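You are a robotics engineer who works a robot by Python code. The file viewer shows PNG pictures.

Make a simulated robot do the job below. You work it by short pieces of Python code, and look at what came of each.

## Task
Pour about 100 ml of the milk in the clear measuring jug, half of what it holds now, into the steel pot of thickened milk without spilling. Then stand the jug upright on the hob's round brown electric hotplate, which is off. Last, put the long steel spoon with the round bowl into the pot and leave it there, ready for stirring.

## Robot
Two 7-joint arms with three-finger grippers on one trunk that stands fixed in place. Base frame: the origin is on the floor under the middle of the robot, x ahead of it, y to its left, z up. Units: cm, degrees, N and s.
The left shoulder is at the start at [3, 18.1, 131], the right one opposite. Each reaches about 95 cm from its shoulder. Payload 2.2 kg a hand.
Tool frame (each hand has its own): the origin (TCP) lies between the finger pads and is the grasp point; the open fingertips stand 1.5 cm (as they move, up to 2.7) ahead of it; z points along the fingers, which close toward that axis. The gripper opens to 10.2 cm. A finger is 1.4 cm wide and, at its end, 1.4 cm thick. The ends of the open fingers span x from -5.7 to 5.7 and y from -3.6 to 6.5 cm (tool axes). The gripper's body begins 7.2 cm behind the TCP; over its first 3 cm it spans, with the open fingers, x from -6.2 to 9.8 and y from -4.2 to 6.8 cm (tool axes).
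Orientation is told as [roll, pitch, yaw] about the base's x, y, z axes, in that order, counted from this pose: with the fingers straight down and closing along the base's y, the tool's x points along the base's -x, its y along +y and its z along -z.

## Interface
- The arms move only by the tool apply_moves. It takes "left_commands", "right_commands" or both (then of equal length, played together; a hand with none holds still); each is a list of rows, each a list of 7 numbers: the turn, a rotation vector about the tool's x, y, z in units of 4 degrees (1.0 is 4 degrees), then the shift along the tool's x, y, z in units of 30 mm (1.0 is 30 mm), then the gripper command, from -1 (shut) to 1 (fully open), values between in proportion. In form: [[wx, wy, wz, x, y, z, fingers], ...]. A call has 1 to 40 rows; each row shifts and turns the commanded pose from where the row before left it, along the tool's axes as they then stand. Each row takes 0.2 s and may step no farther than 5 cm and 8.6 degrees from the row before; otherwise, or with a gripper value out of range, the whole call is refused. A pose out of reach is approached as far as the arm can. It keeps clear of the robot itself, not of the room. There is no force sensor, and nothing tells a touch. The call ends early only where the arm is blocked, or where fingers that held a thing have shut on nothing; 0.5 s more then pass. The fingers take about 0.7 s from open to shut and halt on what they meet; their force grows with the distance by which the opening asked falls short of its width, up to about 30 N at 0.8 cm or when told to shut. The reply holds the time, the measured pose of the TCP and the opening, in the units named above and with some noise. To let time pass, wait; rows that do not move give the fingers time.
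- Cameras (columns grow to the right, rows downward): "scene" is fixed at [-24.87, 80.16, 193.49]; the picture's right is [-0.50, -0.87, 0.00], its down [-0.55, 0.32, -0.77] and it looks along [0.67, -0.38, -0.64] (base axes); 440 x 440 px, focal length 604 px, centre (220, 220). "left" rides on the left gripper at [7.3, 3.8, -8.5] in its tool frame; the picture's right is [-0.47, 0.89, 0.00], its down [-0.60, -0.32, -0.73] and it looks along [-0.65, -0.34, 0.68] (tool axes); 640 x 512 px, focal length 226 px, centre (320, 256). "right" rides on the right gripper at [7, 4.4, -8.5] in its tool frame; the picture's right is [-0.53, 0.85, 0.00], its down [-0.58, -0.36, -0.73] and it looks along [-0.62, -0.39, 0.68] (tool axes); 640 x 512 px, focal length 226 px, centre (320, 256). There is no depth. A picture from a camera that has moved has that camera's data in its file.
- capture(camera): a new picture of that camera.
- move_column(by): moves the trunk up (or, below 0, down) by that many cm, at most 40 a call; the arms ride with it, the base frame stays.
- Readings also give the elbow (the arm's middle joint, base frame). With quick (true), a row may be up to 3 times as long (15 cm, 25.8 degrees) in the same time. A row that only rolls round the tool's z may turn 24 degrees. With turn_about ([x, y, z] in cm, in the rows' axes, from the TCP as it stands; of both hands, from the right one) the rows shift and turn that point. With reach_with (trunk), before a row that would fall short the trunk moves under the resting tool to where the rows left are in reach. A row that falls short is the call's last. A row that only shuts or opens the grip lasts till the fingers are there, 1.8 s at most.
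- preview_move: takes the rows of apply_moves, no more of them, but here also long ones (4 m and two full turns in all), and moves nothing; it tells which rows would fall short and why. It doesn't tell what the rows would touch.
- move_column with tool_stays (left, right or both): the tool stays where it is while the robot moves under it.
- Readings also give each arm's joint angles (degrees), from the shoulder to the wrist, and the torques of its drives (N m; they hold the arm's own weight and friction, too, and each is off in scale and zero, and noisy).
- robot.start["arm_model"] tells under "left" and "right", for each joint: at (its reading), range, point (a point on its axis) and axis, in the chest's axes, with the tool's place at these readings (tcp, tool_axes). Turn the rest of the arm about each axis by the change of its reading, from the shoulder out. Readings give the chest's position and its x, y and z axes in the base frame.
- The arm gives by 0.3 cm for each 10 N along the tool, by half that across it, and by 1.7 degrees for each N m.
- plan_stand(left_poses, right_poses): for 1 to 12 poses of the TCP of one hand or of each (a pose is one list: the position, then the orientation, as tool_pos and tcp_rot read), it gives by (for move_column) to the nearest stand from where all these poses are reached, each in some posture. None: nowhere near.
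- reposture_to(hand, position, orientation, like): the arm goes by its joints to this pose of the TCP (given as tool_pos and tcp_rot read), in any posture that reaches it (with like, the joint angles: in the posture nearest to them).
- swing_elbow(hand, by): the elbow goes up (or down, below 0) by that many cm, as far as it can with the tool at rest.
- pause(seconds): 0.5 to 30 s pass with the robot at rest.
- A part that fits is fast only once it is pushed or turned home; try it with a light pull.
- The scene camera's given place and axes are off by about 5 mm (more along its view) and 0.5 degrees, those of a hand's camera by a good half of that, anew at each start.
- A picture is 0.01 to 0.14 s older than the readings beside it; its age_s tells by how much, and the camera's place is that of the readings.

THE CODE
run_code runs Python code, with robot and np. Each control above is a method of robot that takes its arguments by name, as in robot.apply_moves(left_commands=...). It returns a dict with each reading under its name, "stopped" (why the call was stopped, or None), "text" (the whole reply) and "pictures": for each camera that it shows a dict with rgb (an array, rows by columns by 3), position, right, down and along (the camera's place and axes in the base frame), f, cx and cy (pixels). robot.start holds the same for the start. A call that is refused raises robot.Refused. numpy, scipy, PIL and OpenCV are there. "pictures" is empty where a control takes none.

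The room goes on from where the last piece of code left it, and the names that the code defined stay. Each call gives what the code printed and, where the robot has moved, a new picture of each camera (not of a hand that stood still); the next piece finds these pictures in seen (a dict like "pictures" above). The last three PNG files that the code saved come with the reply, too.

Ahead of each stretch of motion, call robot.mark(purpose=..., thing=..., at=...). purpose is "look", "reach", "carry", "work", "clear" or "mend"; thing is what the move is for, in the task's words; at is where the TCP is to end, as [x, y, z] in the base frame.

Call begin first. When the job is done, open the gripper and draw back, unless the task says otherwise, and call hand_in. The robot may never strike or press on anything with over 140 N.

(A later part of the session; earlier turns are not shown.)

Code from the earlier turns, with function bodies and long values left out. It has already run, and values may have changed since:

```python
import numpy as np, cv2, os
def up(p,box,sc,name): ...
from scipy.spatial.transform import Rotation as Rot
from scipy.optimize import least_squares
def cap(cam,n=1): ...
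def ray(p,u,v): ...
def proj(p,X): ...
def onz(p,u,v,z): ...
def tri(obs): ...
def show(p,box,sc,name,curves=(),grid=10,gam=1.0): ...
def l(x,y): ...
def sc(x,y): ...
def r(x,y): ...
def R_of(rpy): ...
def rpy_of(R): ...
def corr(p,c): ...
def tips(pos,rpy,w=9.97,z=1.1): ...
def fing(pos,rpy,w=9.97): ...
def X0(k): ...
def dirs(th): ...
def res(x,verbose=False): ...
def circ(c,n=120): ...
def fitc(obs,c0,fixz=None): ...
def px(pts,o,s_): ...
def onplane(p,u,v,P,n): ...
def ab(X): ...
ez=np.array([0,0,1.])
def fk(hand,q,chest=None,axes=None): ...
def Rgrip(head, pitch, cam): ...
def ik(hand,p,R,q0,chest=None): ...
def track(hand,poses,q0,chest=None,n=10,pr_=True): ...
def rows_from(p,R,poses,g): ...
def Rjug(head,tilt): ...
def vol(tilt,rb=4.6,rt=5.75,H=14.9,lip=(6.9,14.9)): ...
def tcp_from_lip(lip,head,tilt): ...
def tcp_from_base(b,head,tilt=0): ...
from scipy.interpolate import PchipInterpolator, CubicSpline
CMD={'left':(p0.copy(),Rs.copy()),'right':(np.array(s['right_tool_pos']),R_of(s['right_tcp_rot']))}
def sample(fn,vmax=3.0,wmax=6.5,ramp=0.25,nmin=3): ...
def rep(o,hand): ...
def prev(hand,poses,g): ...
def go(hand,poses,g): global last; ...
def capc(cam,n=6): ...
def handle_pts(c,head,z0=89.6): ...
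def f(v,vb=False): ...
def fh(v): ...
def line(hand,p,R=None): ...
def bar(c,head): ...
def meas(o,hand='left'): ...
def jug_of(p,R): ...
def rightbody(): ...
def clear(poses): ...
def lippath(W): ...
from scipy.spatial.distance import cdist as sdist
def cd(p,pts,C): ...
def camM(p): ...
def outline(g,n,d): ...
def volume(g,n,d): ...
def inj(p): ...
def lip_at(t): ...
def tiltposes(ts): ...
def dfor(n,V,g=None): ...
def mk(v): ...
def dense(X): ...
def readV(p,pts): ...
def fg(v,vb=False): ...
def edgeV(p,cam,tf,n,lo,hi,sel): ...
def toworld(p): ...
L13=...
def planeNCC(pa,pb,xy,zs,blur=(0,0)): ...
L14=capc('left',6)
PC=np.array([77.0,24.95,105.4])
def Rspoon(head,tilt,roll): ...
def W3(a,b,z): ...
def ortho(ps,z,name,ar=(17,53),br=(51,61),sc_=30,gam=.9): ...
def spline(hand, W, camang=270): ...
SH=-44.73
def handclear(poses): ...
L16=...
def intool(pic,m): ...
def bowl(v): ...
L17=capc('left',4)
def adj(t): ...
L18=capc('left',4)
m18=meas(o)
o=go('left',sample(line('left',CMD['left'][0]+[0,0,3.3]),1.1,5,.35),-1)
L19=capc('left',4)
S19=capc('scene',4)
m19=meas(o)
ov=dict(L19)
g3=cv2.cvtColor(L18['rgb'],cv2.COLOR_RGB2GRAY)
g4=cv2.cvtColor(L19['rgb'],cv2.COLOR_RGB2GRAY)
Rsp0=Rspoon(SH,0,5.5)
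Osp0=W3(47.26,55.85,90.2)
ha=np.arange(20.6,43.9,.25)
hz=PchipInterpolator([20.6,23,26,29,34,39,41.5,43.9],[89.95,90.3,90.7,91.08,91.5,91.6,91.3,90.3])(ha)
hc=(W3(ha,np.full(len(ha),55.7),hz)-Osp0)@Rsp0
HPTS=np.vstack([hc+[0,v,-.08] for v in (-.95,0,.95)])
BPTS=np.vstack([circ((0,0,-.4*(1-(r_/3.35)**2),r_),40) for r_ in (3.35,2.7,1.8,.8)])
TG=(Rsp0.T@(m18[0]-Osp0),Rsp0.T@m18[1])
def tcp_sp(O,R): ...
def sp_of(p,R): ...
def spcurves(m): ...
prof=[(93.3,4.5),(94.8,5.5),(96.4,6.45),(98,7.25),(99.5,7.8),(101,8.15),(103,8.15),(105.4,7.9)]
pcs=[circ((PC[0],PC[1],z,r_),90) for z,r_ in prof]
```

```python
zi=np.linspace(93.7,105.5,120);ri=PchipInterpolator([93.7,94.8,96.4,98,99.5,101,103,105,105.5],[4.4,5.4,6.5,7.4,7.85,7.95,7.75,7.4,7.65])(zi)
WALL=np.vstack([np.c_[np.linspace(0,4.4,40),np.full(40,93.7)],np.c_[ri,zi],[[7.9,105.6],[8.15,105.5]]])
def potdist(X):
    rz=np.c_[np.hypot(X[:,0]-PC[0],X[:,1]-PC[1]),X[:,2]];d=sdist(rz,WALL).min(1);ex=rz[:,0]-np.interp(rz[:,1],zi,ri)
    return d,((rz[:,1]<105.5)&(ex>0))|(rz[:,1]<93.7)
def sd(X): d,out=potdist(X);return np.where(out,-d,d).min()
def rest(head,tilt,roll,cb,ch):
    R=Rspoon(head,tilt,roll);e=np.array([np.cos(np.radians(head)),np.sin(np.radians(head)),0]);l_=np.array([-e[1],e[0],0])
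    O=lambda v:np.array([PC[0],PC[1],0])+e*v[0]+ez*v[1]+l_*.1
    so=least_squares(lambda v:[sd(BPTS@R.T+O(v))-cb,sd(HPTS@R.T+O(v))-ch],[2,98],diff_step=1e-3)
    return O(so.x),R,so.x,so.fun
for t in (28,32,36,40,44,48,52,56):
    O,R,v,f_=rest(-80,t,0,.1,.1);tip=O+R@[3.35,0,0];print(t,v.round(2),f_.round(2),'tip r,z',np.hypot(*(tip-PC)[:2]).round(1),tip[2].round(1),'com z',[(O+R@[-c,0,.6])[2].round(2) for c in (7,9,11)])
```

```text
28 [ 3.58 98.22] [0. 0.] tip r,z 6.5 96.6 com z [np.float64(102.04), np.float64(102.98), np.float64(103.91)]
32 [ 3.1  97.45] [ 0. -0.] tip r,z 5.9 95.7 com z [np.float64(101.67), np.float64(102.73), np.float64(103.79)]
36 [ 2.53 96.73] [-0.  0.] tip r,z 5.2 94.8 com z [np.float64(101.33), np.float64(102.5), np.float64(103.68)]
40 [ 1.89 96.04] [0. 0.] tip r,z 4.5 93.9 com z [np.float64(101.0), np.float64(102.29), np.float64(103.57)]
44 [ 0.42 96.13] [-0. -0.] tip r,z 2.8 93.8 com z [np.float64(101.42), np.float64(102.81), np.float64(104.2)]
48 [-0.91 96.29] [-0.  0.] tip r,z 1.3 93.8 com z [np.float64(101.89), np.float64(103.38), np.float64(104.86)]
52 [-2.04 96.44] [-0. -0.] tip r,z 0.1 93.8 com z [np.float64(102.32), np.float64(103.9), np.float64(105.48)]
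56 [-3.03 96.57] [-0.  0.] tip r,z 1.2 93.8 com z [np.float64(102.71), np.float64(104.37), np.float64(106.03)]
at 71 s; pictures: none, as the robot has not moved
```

```python
HF,TF,RF=-80,39.5,12
Of,Rf,v,f_=rest(HF,TF,RF,.15,.15);print(Of,v,tcp_sp(Of,Rf)[0])
e=np.array([np.cos(np.radians(HF)),np.sin(np.radians(HF)),0])
O0,Rq0=sp_of(*CMD['left']);e0=Rot.from_matrix(Rq0).as_euler('ZYX',degrees=True);print(O0,e0)
Wq=np.array([[*O0,*e0],[*W3(46.5,57,105.5),-51,3,7],[*W3(43,64,110),-64,11,14],[*(PC+e*1.3+[-.5,0,2.6]),-76,22,16],[*(Of-e*.2+[0,0,6]),HF,34,14],[*(Of+[0,0,1.2]),HF,TF,RF]])
spq=PchipInterpolator(np.linspace(0,1,len(Wq)),Wq)
def fnq(u): w=spq(u);return tcp_sp(w[:3],Rspoon(*w[3:]))
poses=sample(fnq,1.7,3.0,.2)
if len(poses)>40: poses=sample(fnq,2.0,3.5,.18)
def fingers(p,R,w): return np.array([t for z in (2.4,1,-.5,-2) for t in tips(p,rpy_of(R),w,z)])
print(np.round([potdist(np.vstack([HPTS,BPTS])@sp_of(*m)[1].T+sp_of(*m)[0])[0].min() for m in poses],1))
print('finger-rim',[(potdist(fingers(*tcp_sp(Of,Rf),w))[0].min()-.7).round(2) for w in (2.75,4.5,5.5)])
handclear(poses);prev('left',poses,-1)
q=np.array(last['left_joint angles']);RBp,RBr=rightbody()
for pp in poses[::2]:
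    q,er=ik('left',*pp,q);P=fk('left',q)[2];fa=np.linspace(P[3],P[5],15)
    print(q.round(),round(er,2),pp[0].round(1),ab(P[5]),(sdist(fa,RBp)-RBr).min().round(1))
```

```text
[77.46658885 22.8797202  96.35420571] [ 2.1198499  96.35420571] [ 73.89942397  35.66064479 110.79302682]
[73.16982803  6.53083215 93.12135723] [-44.73906433  -0.22984569   5.67980339]
[8.3 8.2 7.9 7.6 7.3 7.  6.7 6.5 6.3 5.8 5.4 5.3 5.2 5.2 5.  4.8 4.8 4.8 4.6 4.3 3.9 3.4 2.9 2.5 2.7 3.3 3.3 3.  2.9 2.9 3.1 2.9 2.2 1.6 1.2 1.  0.9]
finger-rim [np.float64(3.02), np.float64(2.35), np.float64(1.97)]
[[ 6.3  6.3  6.2  6.   5.9  5.8  5.6  5.4  4.9  4.5  4.4  4.3  4.2  4.1  4.2  4.4  4.9  5.5  6.1  6.6  7.   7.3  7.5  7.8  8.1  8.4  8.4  8.1  7.6  6.8  6.   5.   4.2  3.4  2.9  2.6  2.4]
 [12.4 12.1 11.7 11.1 10.4  9.5  8.6  7.8  7.1  6.7  6.6  6.8  7.3  8.2  8.8  9.6 10.4 11.4 12.4 13.6 14.8 16.  17.2 18.4 19.5 20.3 20.1 19.7 19.4 19.2 19.1 19.1 19.  19.  19.1 19.2 19.2]
 [30.9 30.7 30.1 29.4 28.4 27.3 25.9 24.4 22.9 21.2 19.8 18.2 16.7 15.4 14.  12.9 11.7 10.6  9.7  8.7  8.   7.4  7.   6.8  6.8  6.9  7.1  7.6  8.4  9.5 10.7 12.1 13.3 14.3 14.9 15.3 15.4]]
37 rows: every row is in reach
[  6.  40.  34.  73. -41.  29. 103.] 0.0 [58.7 19.5 96. ] [ 25.6  53.2 118.7] 10.6
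[  6.  39.  34.  74. -40.  29. 102.] 0.0 [58.7 19.5 96.9] [ 25.6  53.3 119.6] 10.3
[  5.  37.  33.  75. -38.  31. 100.] 0.0 [58.8 19.7 98.7] [ 25.7  53.4 121.4] 9.8
[  5.  35.  31.  77. -36.  33.  98.] 0.0 [ 59.   20.  101.4] [ 25.7  53.8 124. ] 9.2
[  4.  33.  29.  78. -34.  37.  94.] 0.0 [ 59.4  20.6 104.6] [ 25.8  54.3 127.3] 9.0
[  3.  31.  27.  78. -33.  40.  90.] 0.0 [ 59.9  21.4 107.8] [ 25.9  55.2 130.5] 8.9
[  3.  30.  25.  77. -33.  45.  86.] 0.0 [ 60.8  22.8 110.6] [ 25.9  56.4 133.3] 9.4
[  3.  31.  23.  75. -34.  47.  81.] 0.0 [ 62.2  25.  112.7] [ 25.8  58.1 135.3] 10.6
[  4.  32.  21.  72. -35.  50.  76.] 0.0 [ 63.8  27.4 114.4] [ 25.6  60.  136.9] 12.1
[  5.  33.  19.  69. -37.  52.  71.] 0.0 [ 65.4  29.9 115.8] [ 25.3  62.1 138.1] 13.7
[  6.  36.  16.  65. -38.  54.  64.] 0.0 [ 67.   32.7 116.7] [ 25.   64.4 138.8] 15.3
[  8.  39.  14.  62. -39.  55.  58.] 0.0 [ 68.4  35.6 117.2] [ 24.4  66.9 139.1] 16.9
[ 10.  42.  12.  57. -40.  56.  52.] 0.0 [ 69.9  38.6 117.5] [ 23.9  69.2 139.1] 17.8
[  9.  46.  10.  54. -44.  58.  49.] 0.0 [ 71.4  39.7 117.7] [ 25.2  70.  138.8] 17.1
[  7.  50.  10.  50. -50.  61.  50.] 0.0 [ 72.7  38.6 117. ] [ 28.3  69.1 137.5] 15.0
[  5.  55.   9.  47. -55.  65.  52.] 0.0 [ 73.5  37.2 115.5] [ 31.5  67.9 135.2] 12.3
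[  4.  59.   9.  44. -58.  67.  54.] 0.0 [ 73.8  36.2 113.7] [ 33.7  66.9 132.7] 10.4
[  4.  62.   9.  43. -60.  69.  55.] 0.0 [ 73.9  35.7 112.4] [ 34.7  66.6 131.2] 9.7
[  4.  62.   9.  42. -60.  69.  55.] 0.0 [ 73.9  35.7 112. ] [ 35.   66.5 130.7] 9.7
at 71 s; pictures: scene
```

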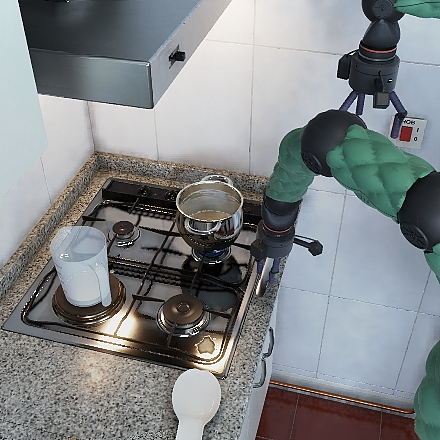

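```python
robot.mark(purpose='carry',thing='long steel spoon with the round bowl',at=tcp_sp(Of,Rf)[0].round(1).tolist())
o=go('left',poses,-1)
L20=capc('left',4);S20=capc('scene',4);R20=capc('right',4);m20=meas(o)
rimc=circ((PC[0],PC[1],105.5,7.7))
show(L20,(0,60,560,420),2.4,'a.png',spcurves(m20)+[rimc],gam=.8,grid=20)
show(S20,(130,130,290,280),6,'b.png',spcurves(m20),gam=.8)
show(R20,(400,60,640,260),4,'c.png',spcurves(m20),gam=.8)
```

```text
t 79.2 stopped None pos [73.77, 35.42, 112.25] w 2.75 q [3.3, 59.0, 11.1, 44.1, -60.0, 68.0, 56.3] tau [-8.8, -27.14, -15.41, -8.61, -1.08, 0.13, 0.1] chest [0.63, 0.1, 130.83]
  err [-0.13 -0.24  0.26] [-0.4  -0.15 -0.15]
at 80 s; pictures: scene, left, a.png, b.png, c.png
```

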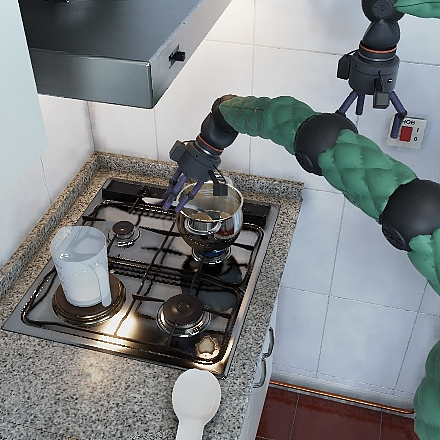

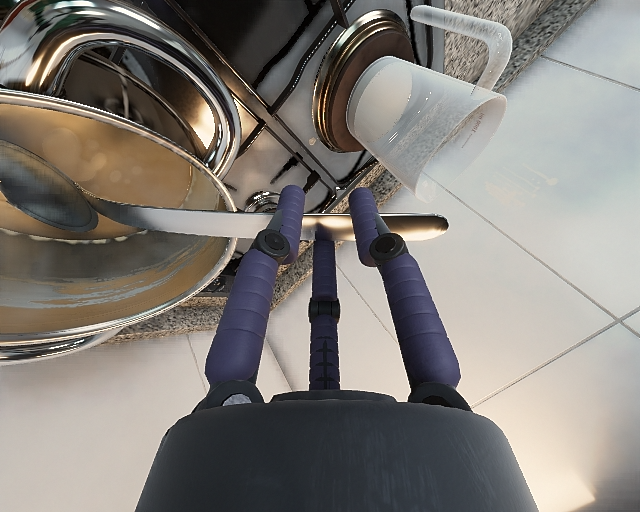

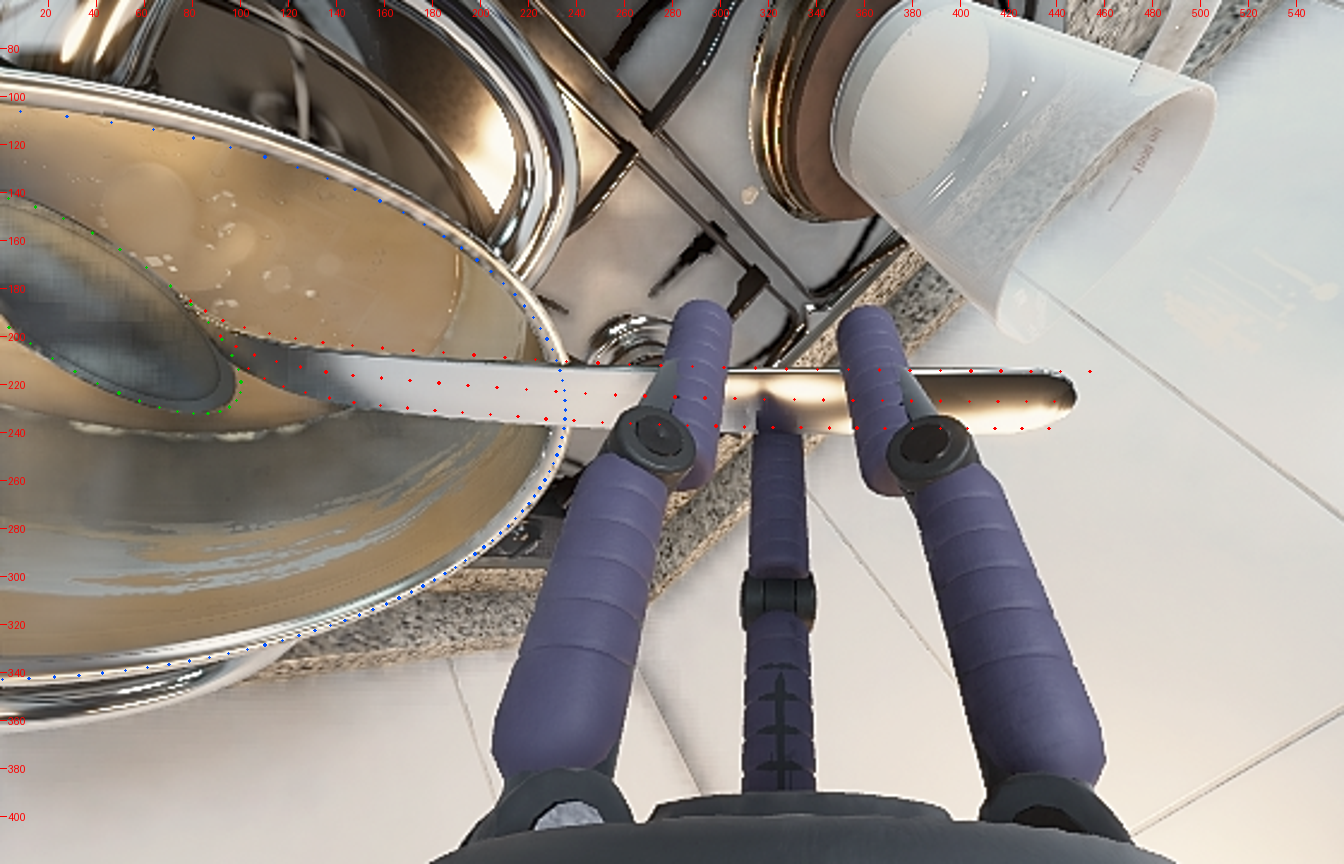

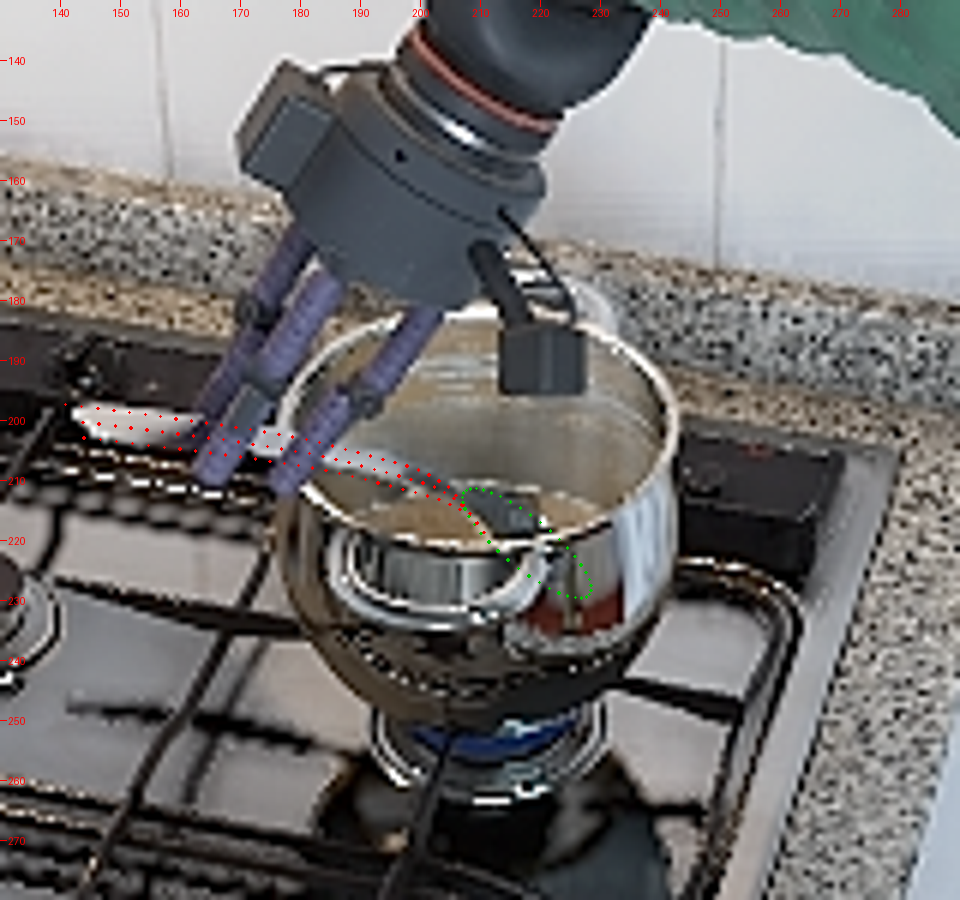

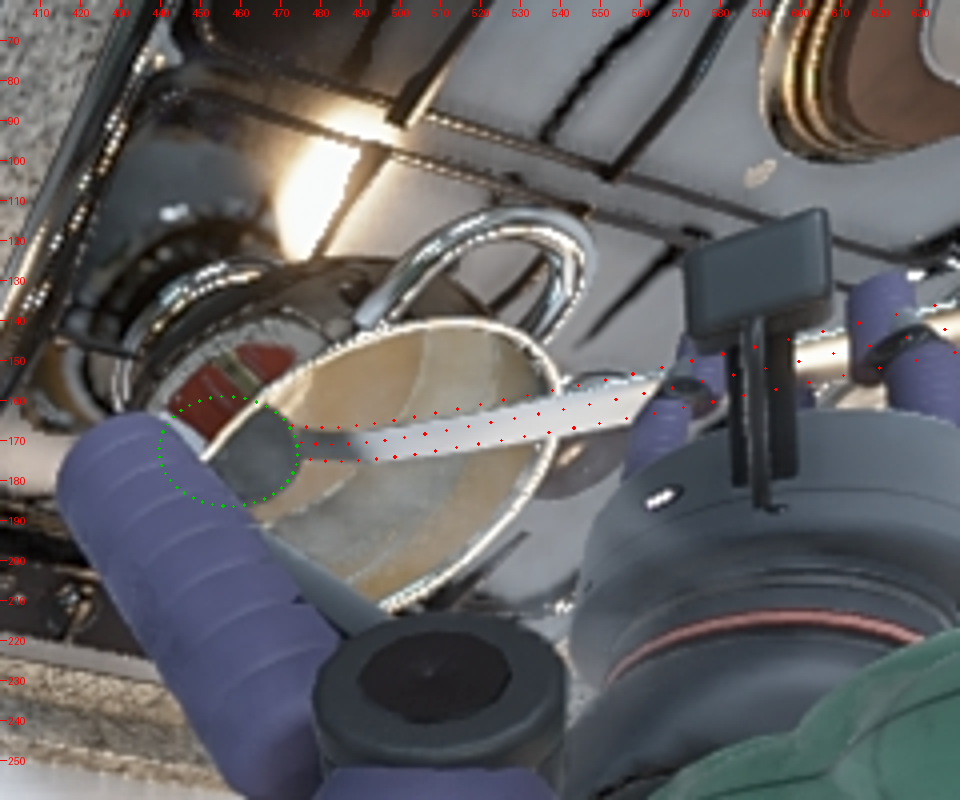

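```python
p,R=CMD['left'];fn=line('left',p+[.05,.15,-1.45])
o=go('left',[fn(t) for t in (.2,.5,.75,.92,1)],-1)
L21=capc('left',4);S21=capc('scene',4);m21=meas(o)
O,Rq=sp_of(*m21);print(sd(BPTS@Rq.T+O),sd(HPTS@Rq.T+O))
show(L21,(0,60,560,420),2.4,'a.png',spcurves(m21)+[rimc],gam=.8,grid=20)
show(S21,(130,130,290,280),6,'b.png',spcurves(m21)+[rimc],gam=.8)
```

```text
t 81.0 stopped None pos [73.74, 35.65, 110.76] w 2.75 q [3.8, 60.3, 11.4, 43.4, -60.8, 67.3, 57.0] tau [-9.21, -26.68, -15.87, -8.85, -0.99, 0.31, 0.02] chest [0.65, 0.11, 130.82]
  err [-0.21 -0.16  0.22] [ 0.01 -0.14 -0.29]
0.13307926430472533 0.09814749429750833
at 82 s; pictures: scene, left, a.png, b.png
```

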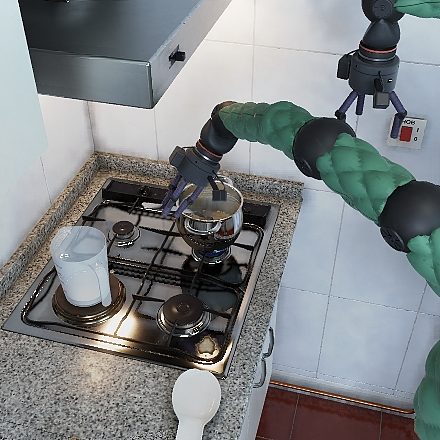

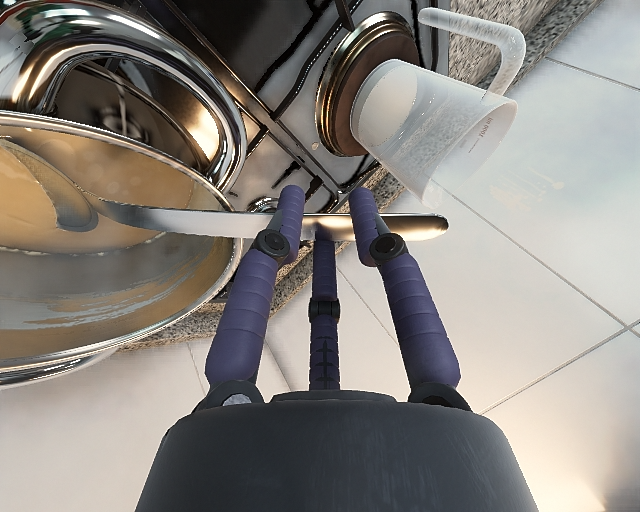

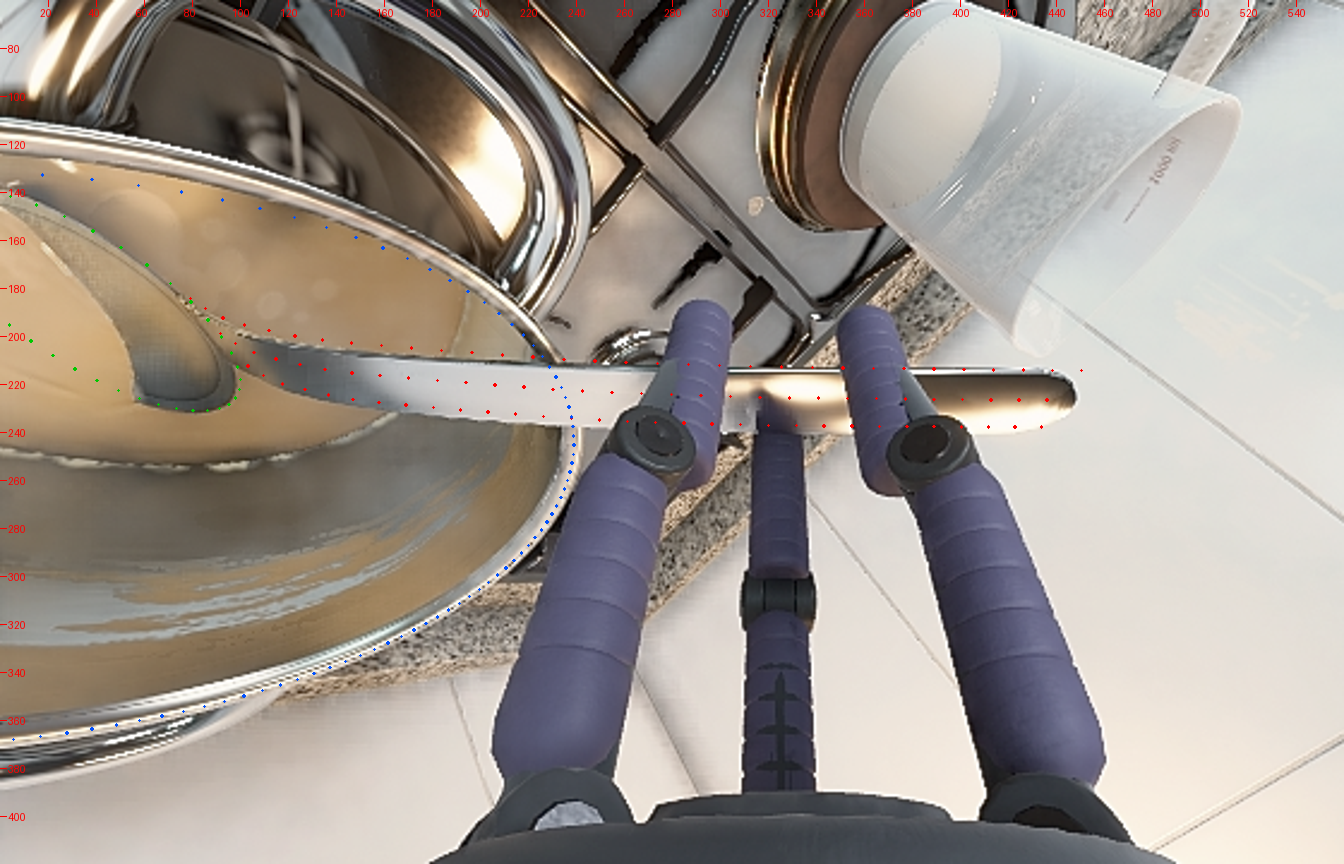

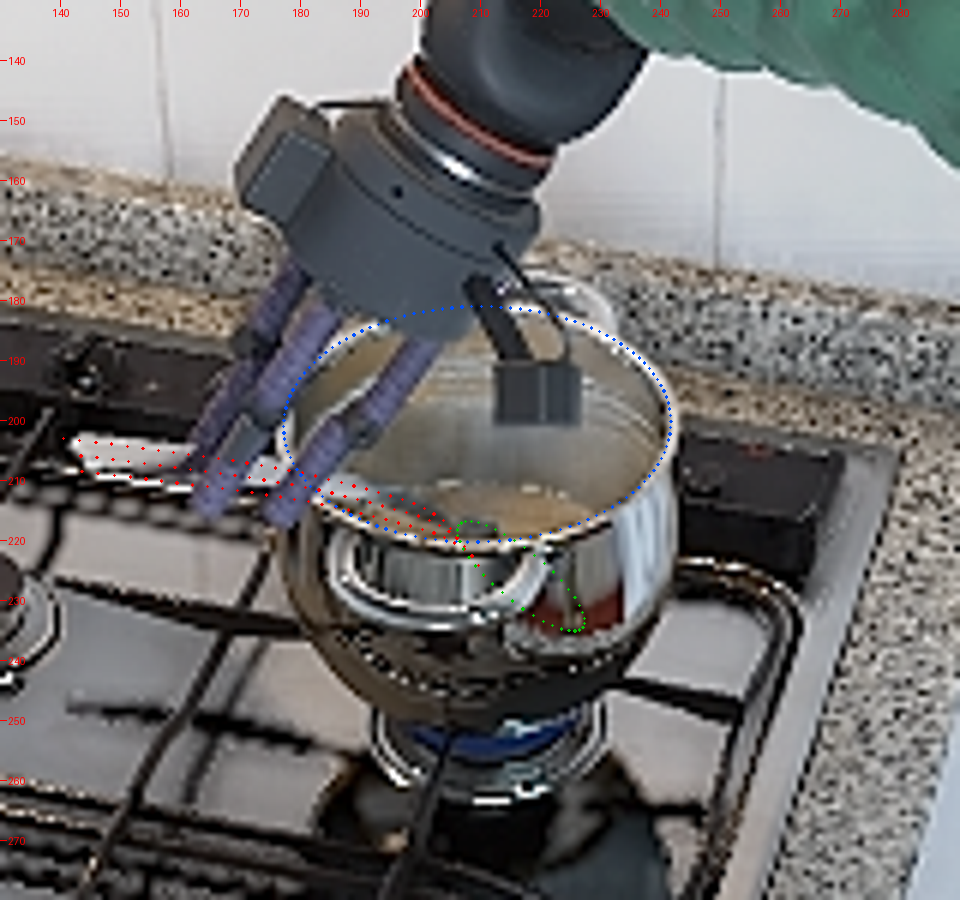

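```python
p,R=CMD['left'];up1=p-R[:,2]*5;endp=np.array([54,41,121.])
spr=PchipInterpolator([0,.25,.55,1],np.array([p,up1,[66,34,119.5],endp]))
ps=sample(lambda t:(spr(t),R),2.6,5,.33);n=len(ps)
g=[-.15,.05,.05]+list(np.interp(np.arange(n),[0,5,n-1],[.05,.1,1]))
ps=[(p,R)]*3+ps;handclear(ps)
if prev('left',ps,g):
    robot.mark(purpose='clear',thing='long steel spoon with the round bowl',at=endp.tolist())
    o=go('left',ps,g)
    L22=capc('left',4);S22=capc('scene',6);R22=capc('right',6)
    show(S22,(20,150,310,400),4.2,'a.png',gam=.85,grid=20)
    show(L22,(60,100,460,400),3.2,'b.png',gam=.85,grid=20)
    show(R22,(330,0,640,260),4,'c.png',gam=.8,grid=20)
```

```text
[[ 1.2  1.2  1.2  1.3  1.5  2.   3.   4.8  6.7  8.3  9.4 10.3 11.3 12.6 14.  15.2 16.3 17.  17.5 17.6]
 [19.6 19.6 19.6 19.5 19.2 18.7 18.1 17.4 15.5 13.4 11.5  9.9  8.7  7.9  7.7  8.1  8.5  9.   9.3  9.4]
 [16.8 16.8 16.8 16.6 16.3 15.6 14.6 12.9 11.6 10.9 10.7 11.  11.3 11.6 11.7 11.9 12.  12.1 12.1 12.1]]
20 rows: every row is in reach
t 88.7 stopped None pos [54.03, 41.04, 121.22] w 9.97 q [7.1, 12.4, 27.6, 87.8, -67.6, 59.3, 68.2] tau [-5.33, -17.46, -12.59, -7.47, -0.83, 0.49, 0.01] chest [0.47, 0.13, 130.9]
  err [0.03 0.04 0.22] [ 0.12  0.04 -0.3 ]
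at 89 s; pictures: scene, left, a.png, b.png, c.png
```

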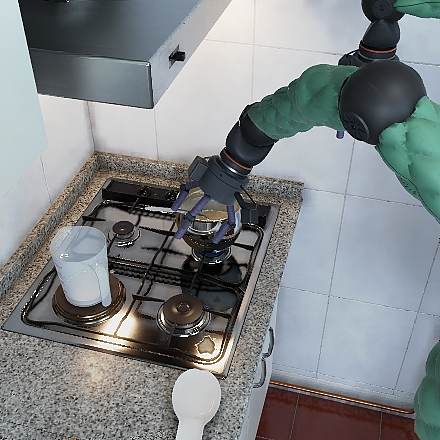

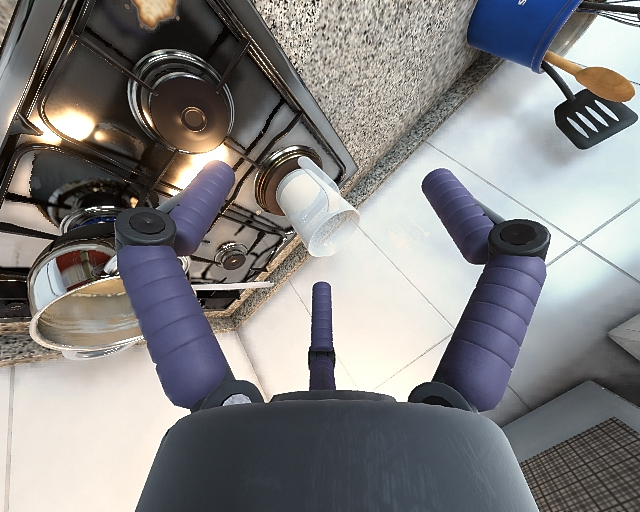

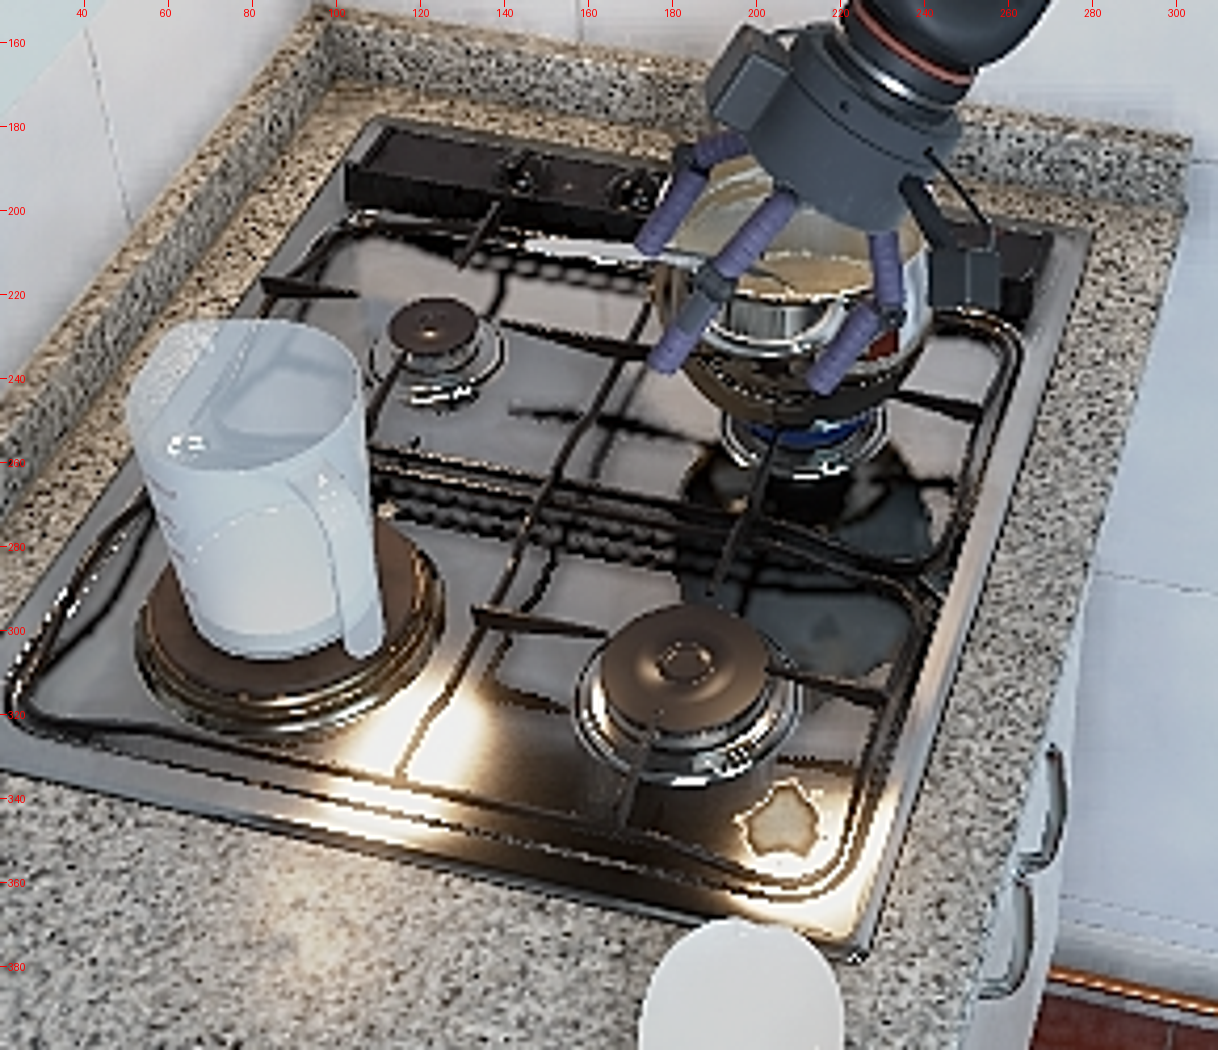

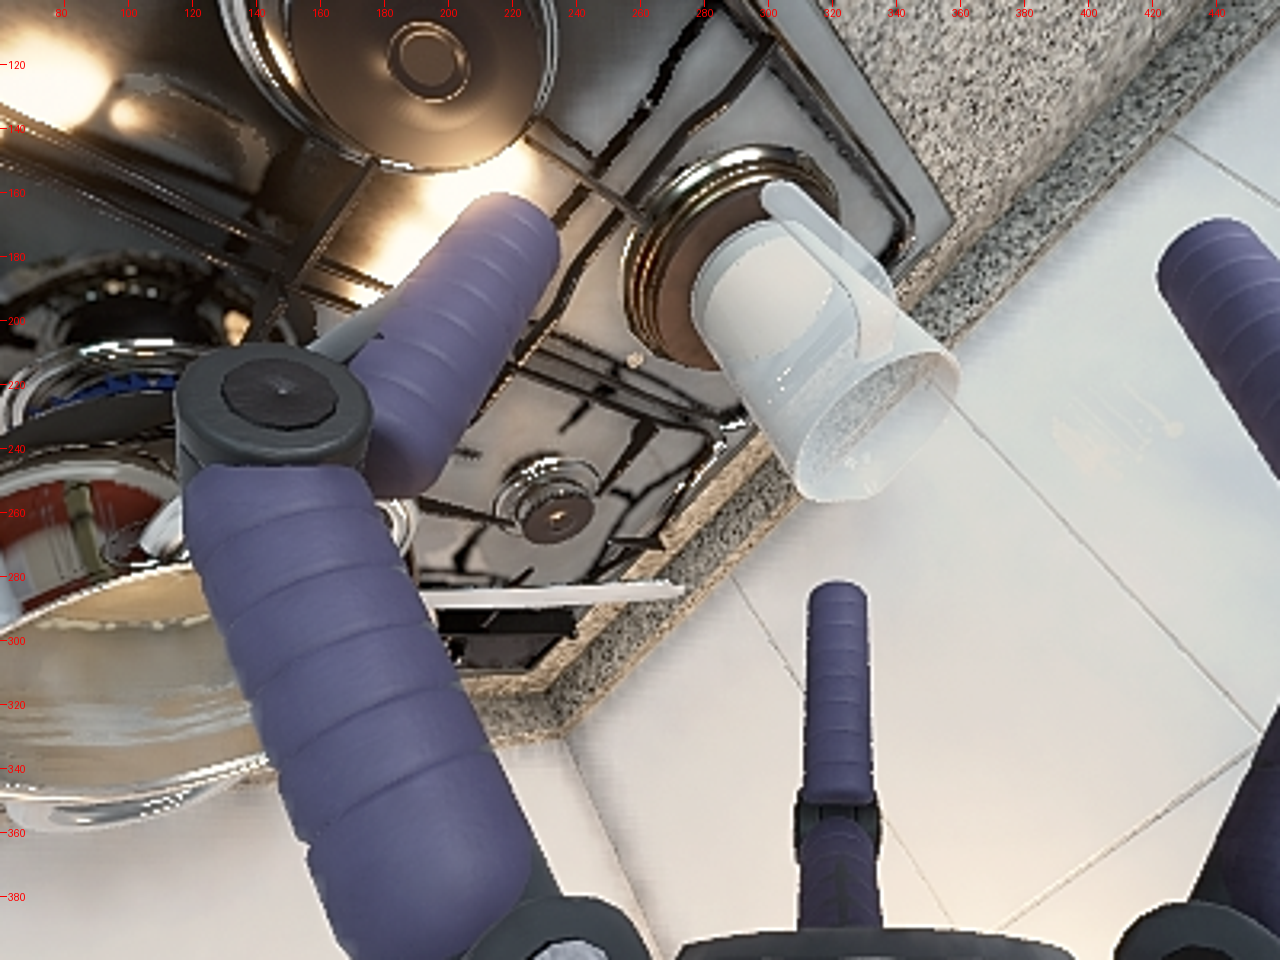

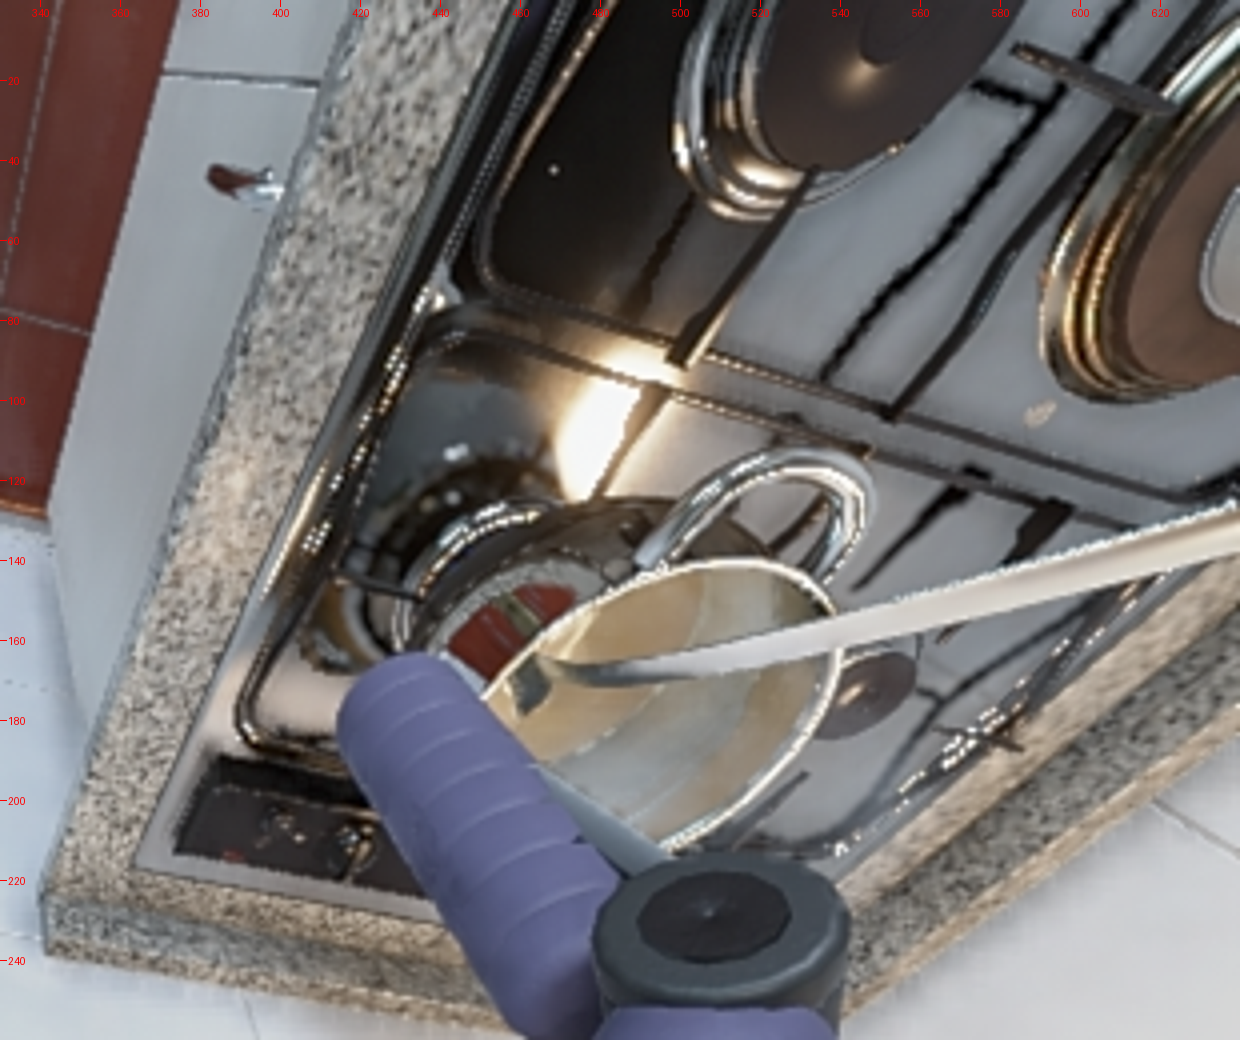

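```python
robot.pause(seconds=2)
R23=capc('right',6)
ov=dict(R23);g3=cv2.cvtColor(R22['rgb'],cv2.COLOR_RGB2GRAY);g4=cv2.cvtColor(R23['rgb'],cv2.COLOR_RGB2GRAY);ov['rgb']=np.stack([g3,g4,g4],-1)
show(ov,(330,0,640,260),3.5,'a.png',gam=.8,grid=20)
```

```text
at 91 s; pictures: scene, a.png
```

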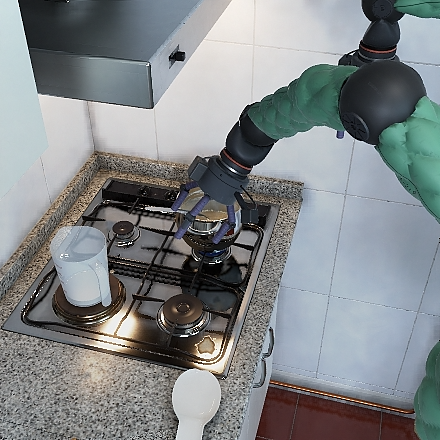

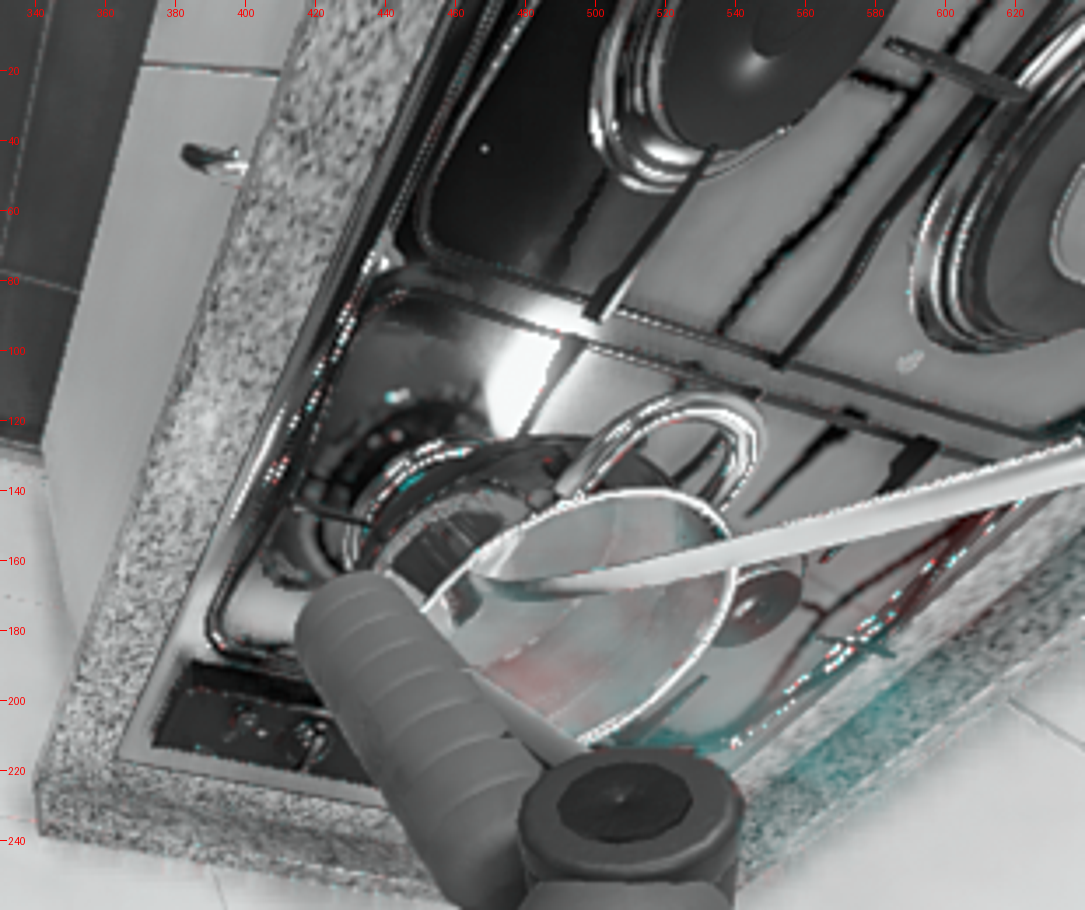

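Request:
hand_in()

```text
Handed in.
```

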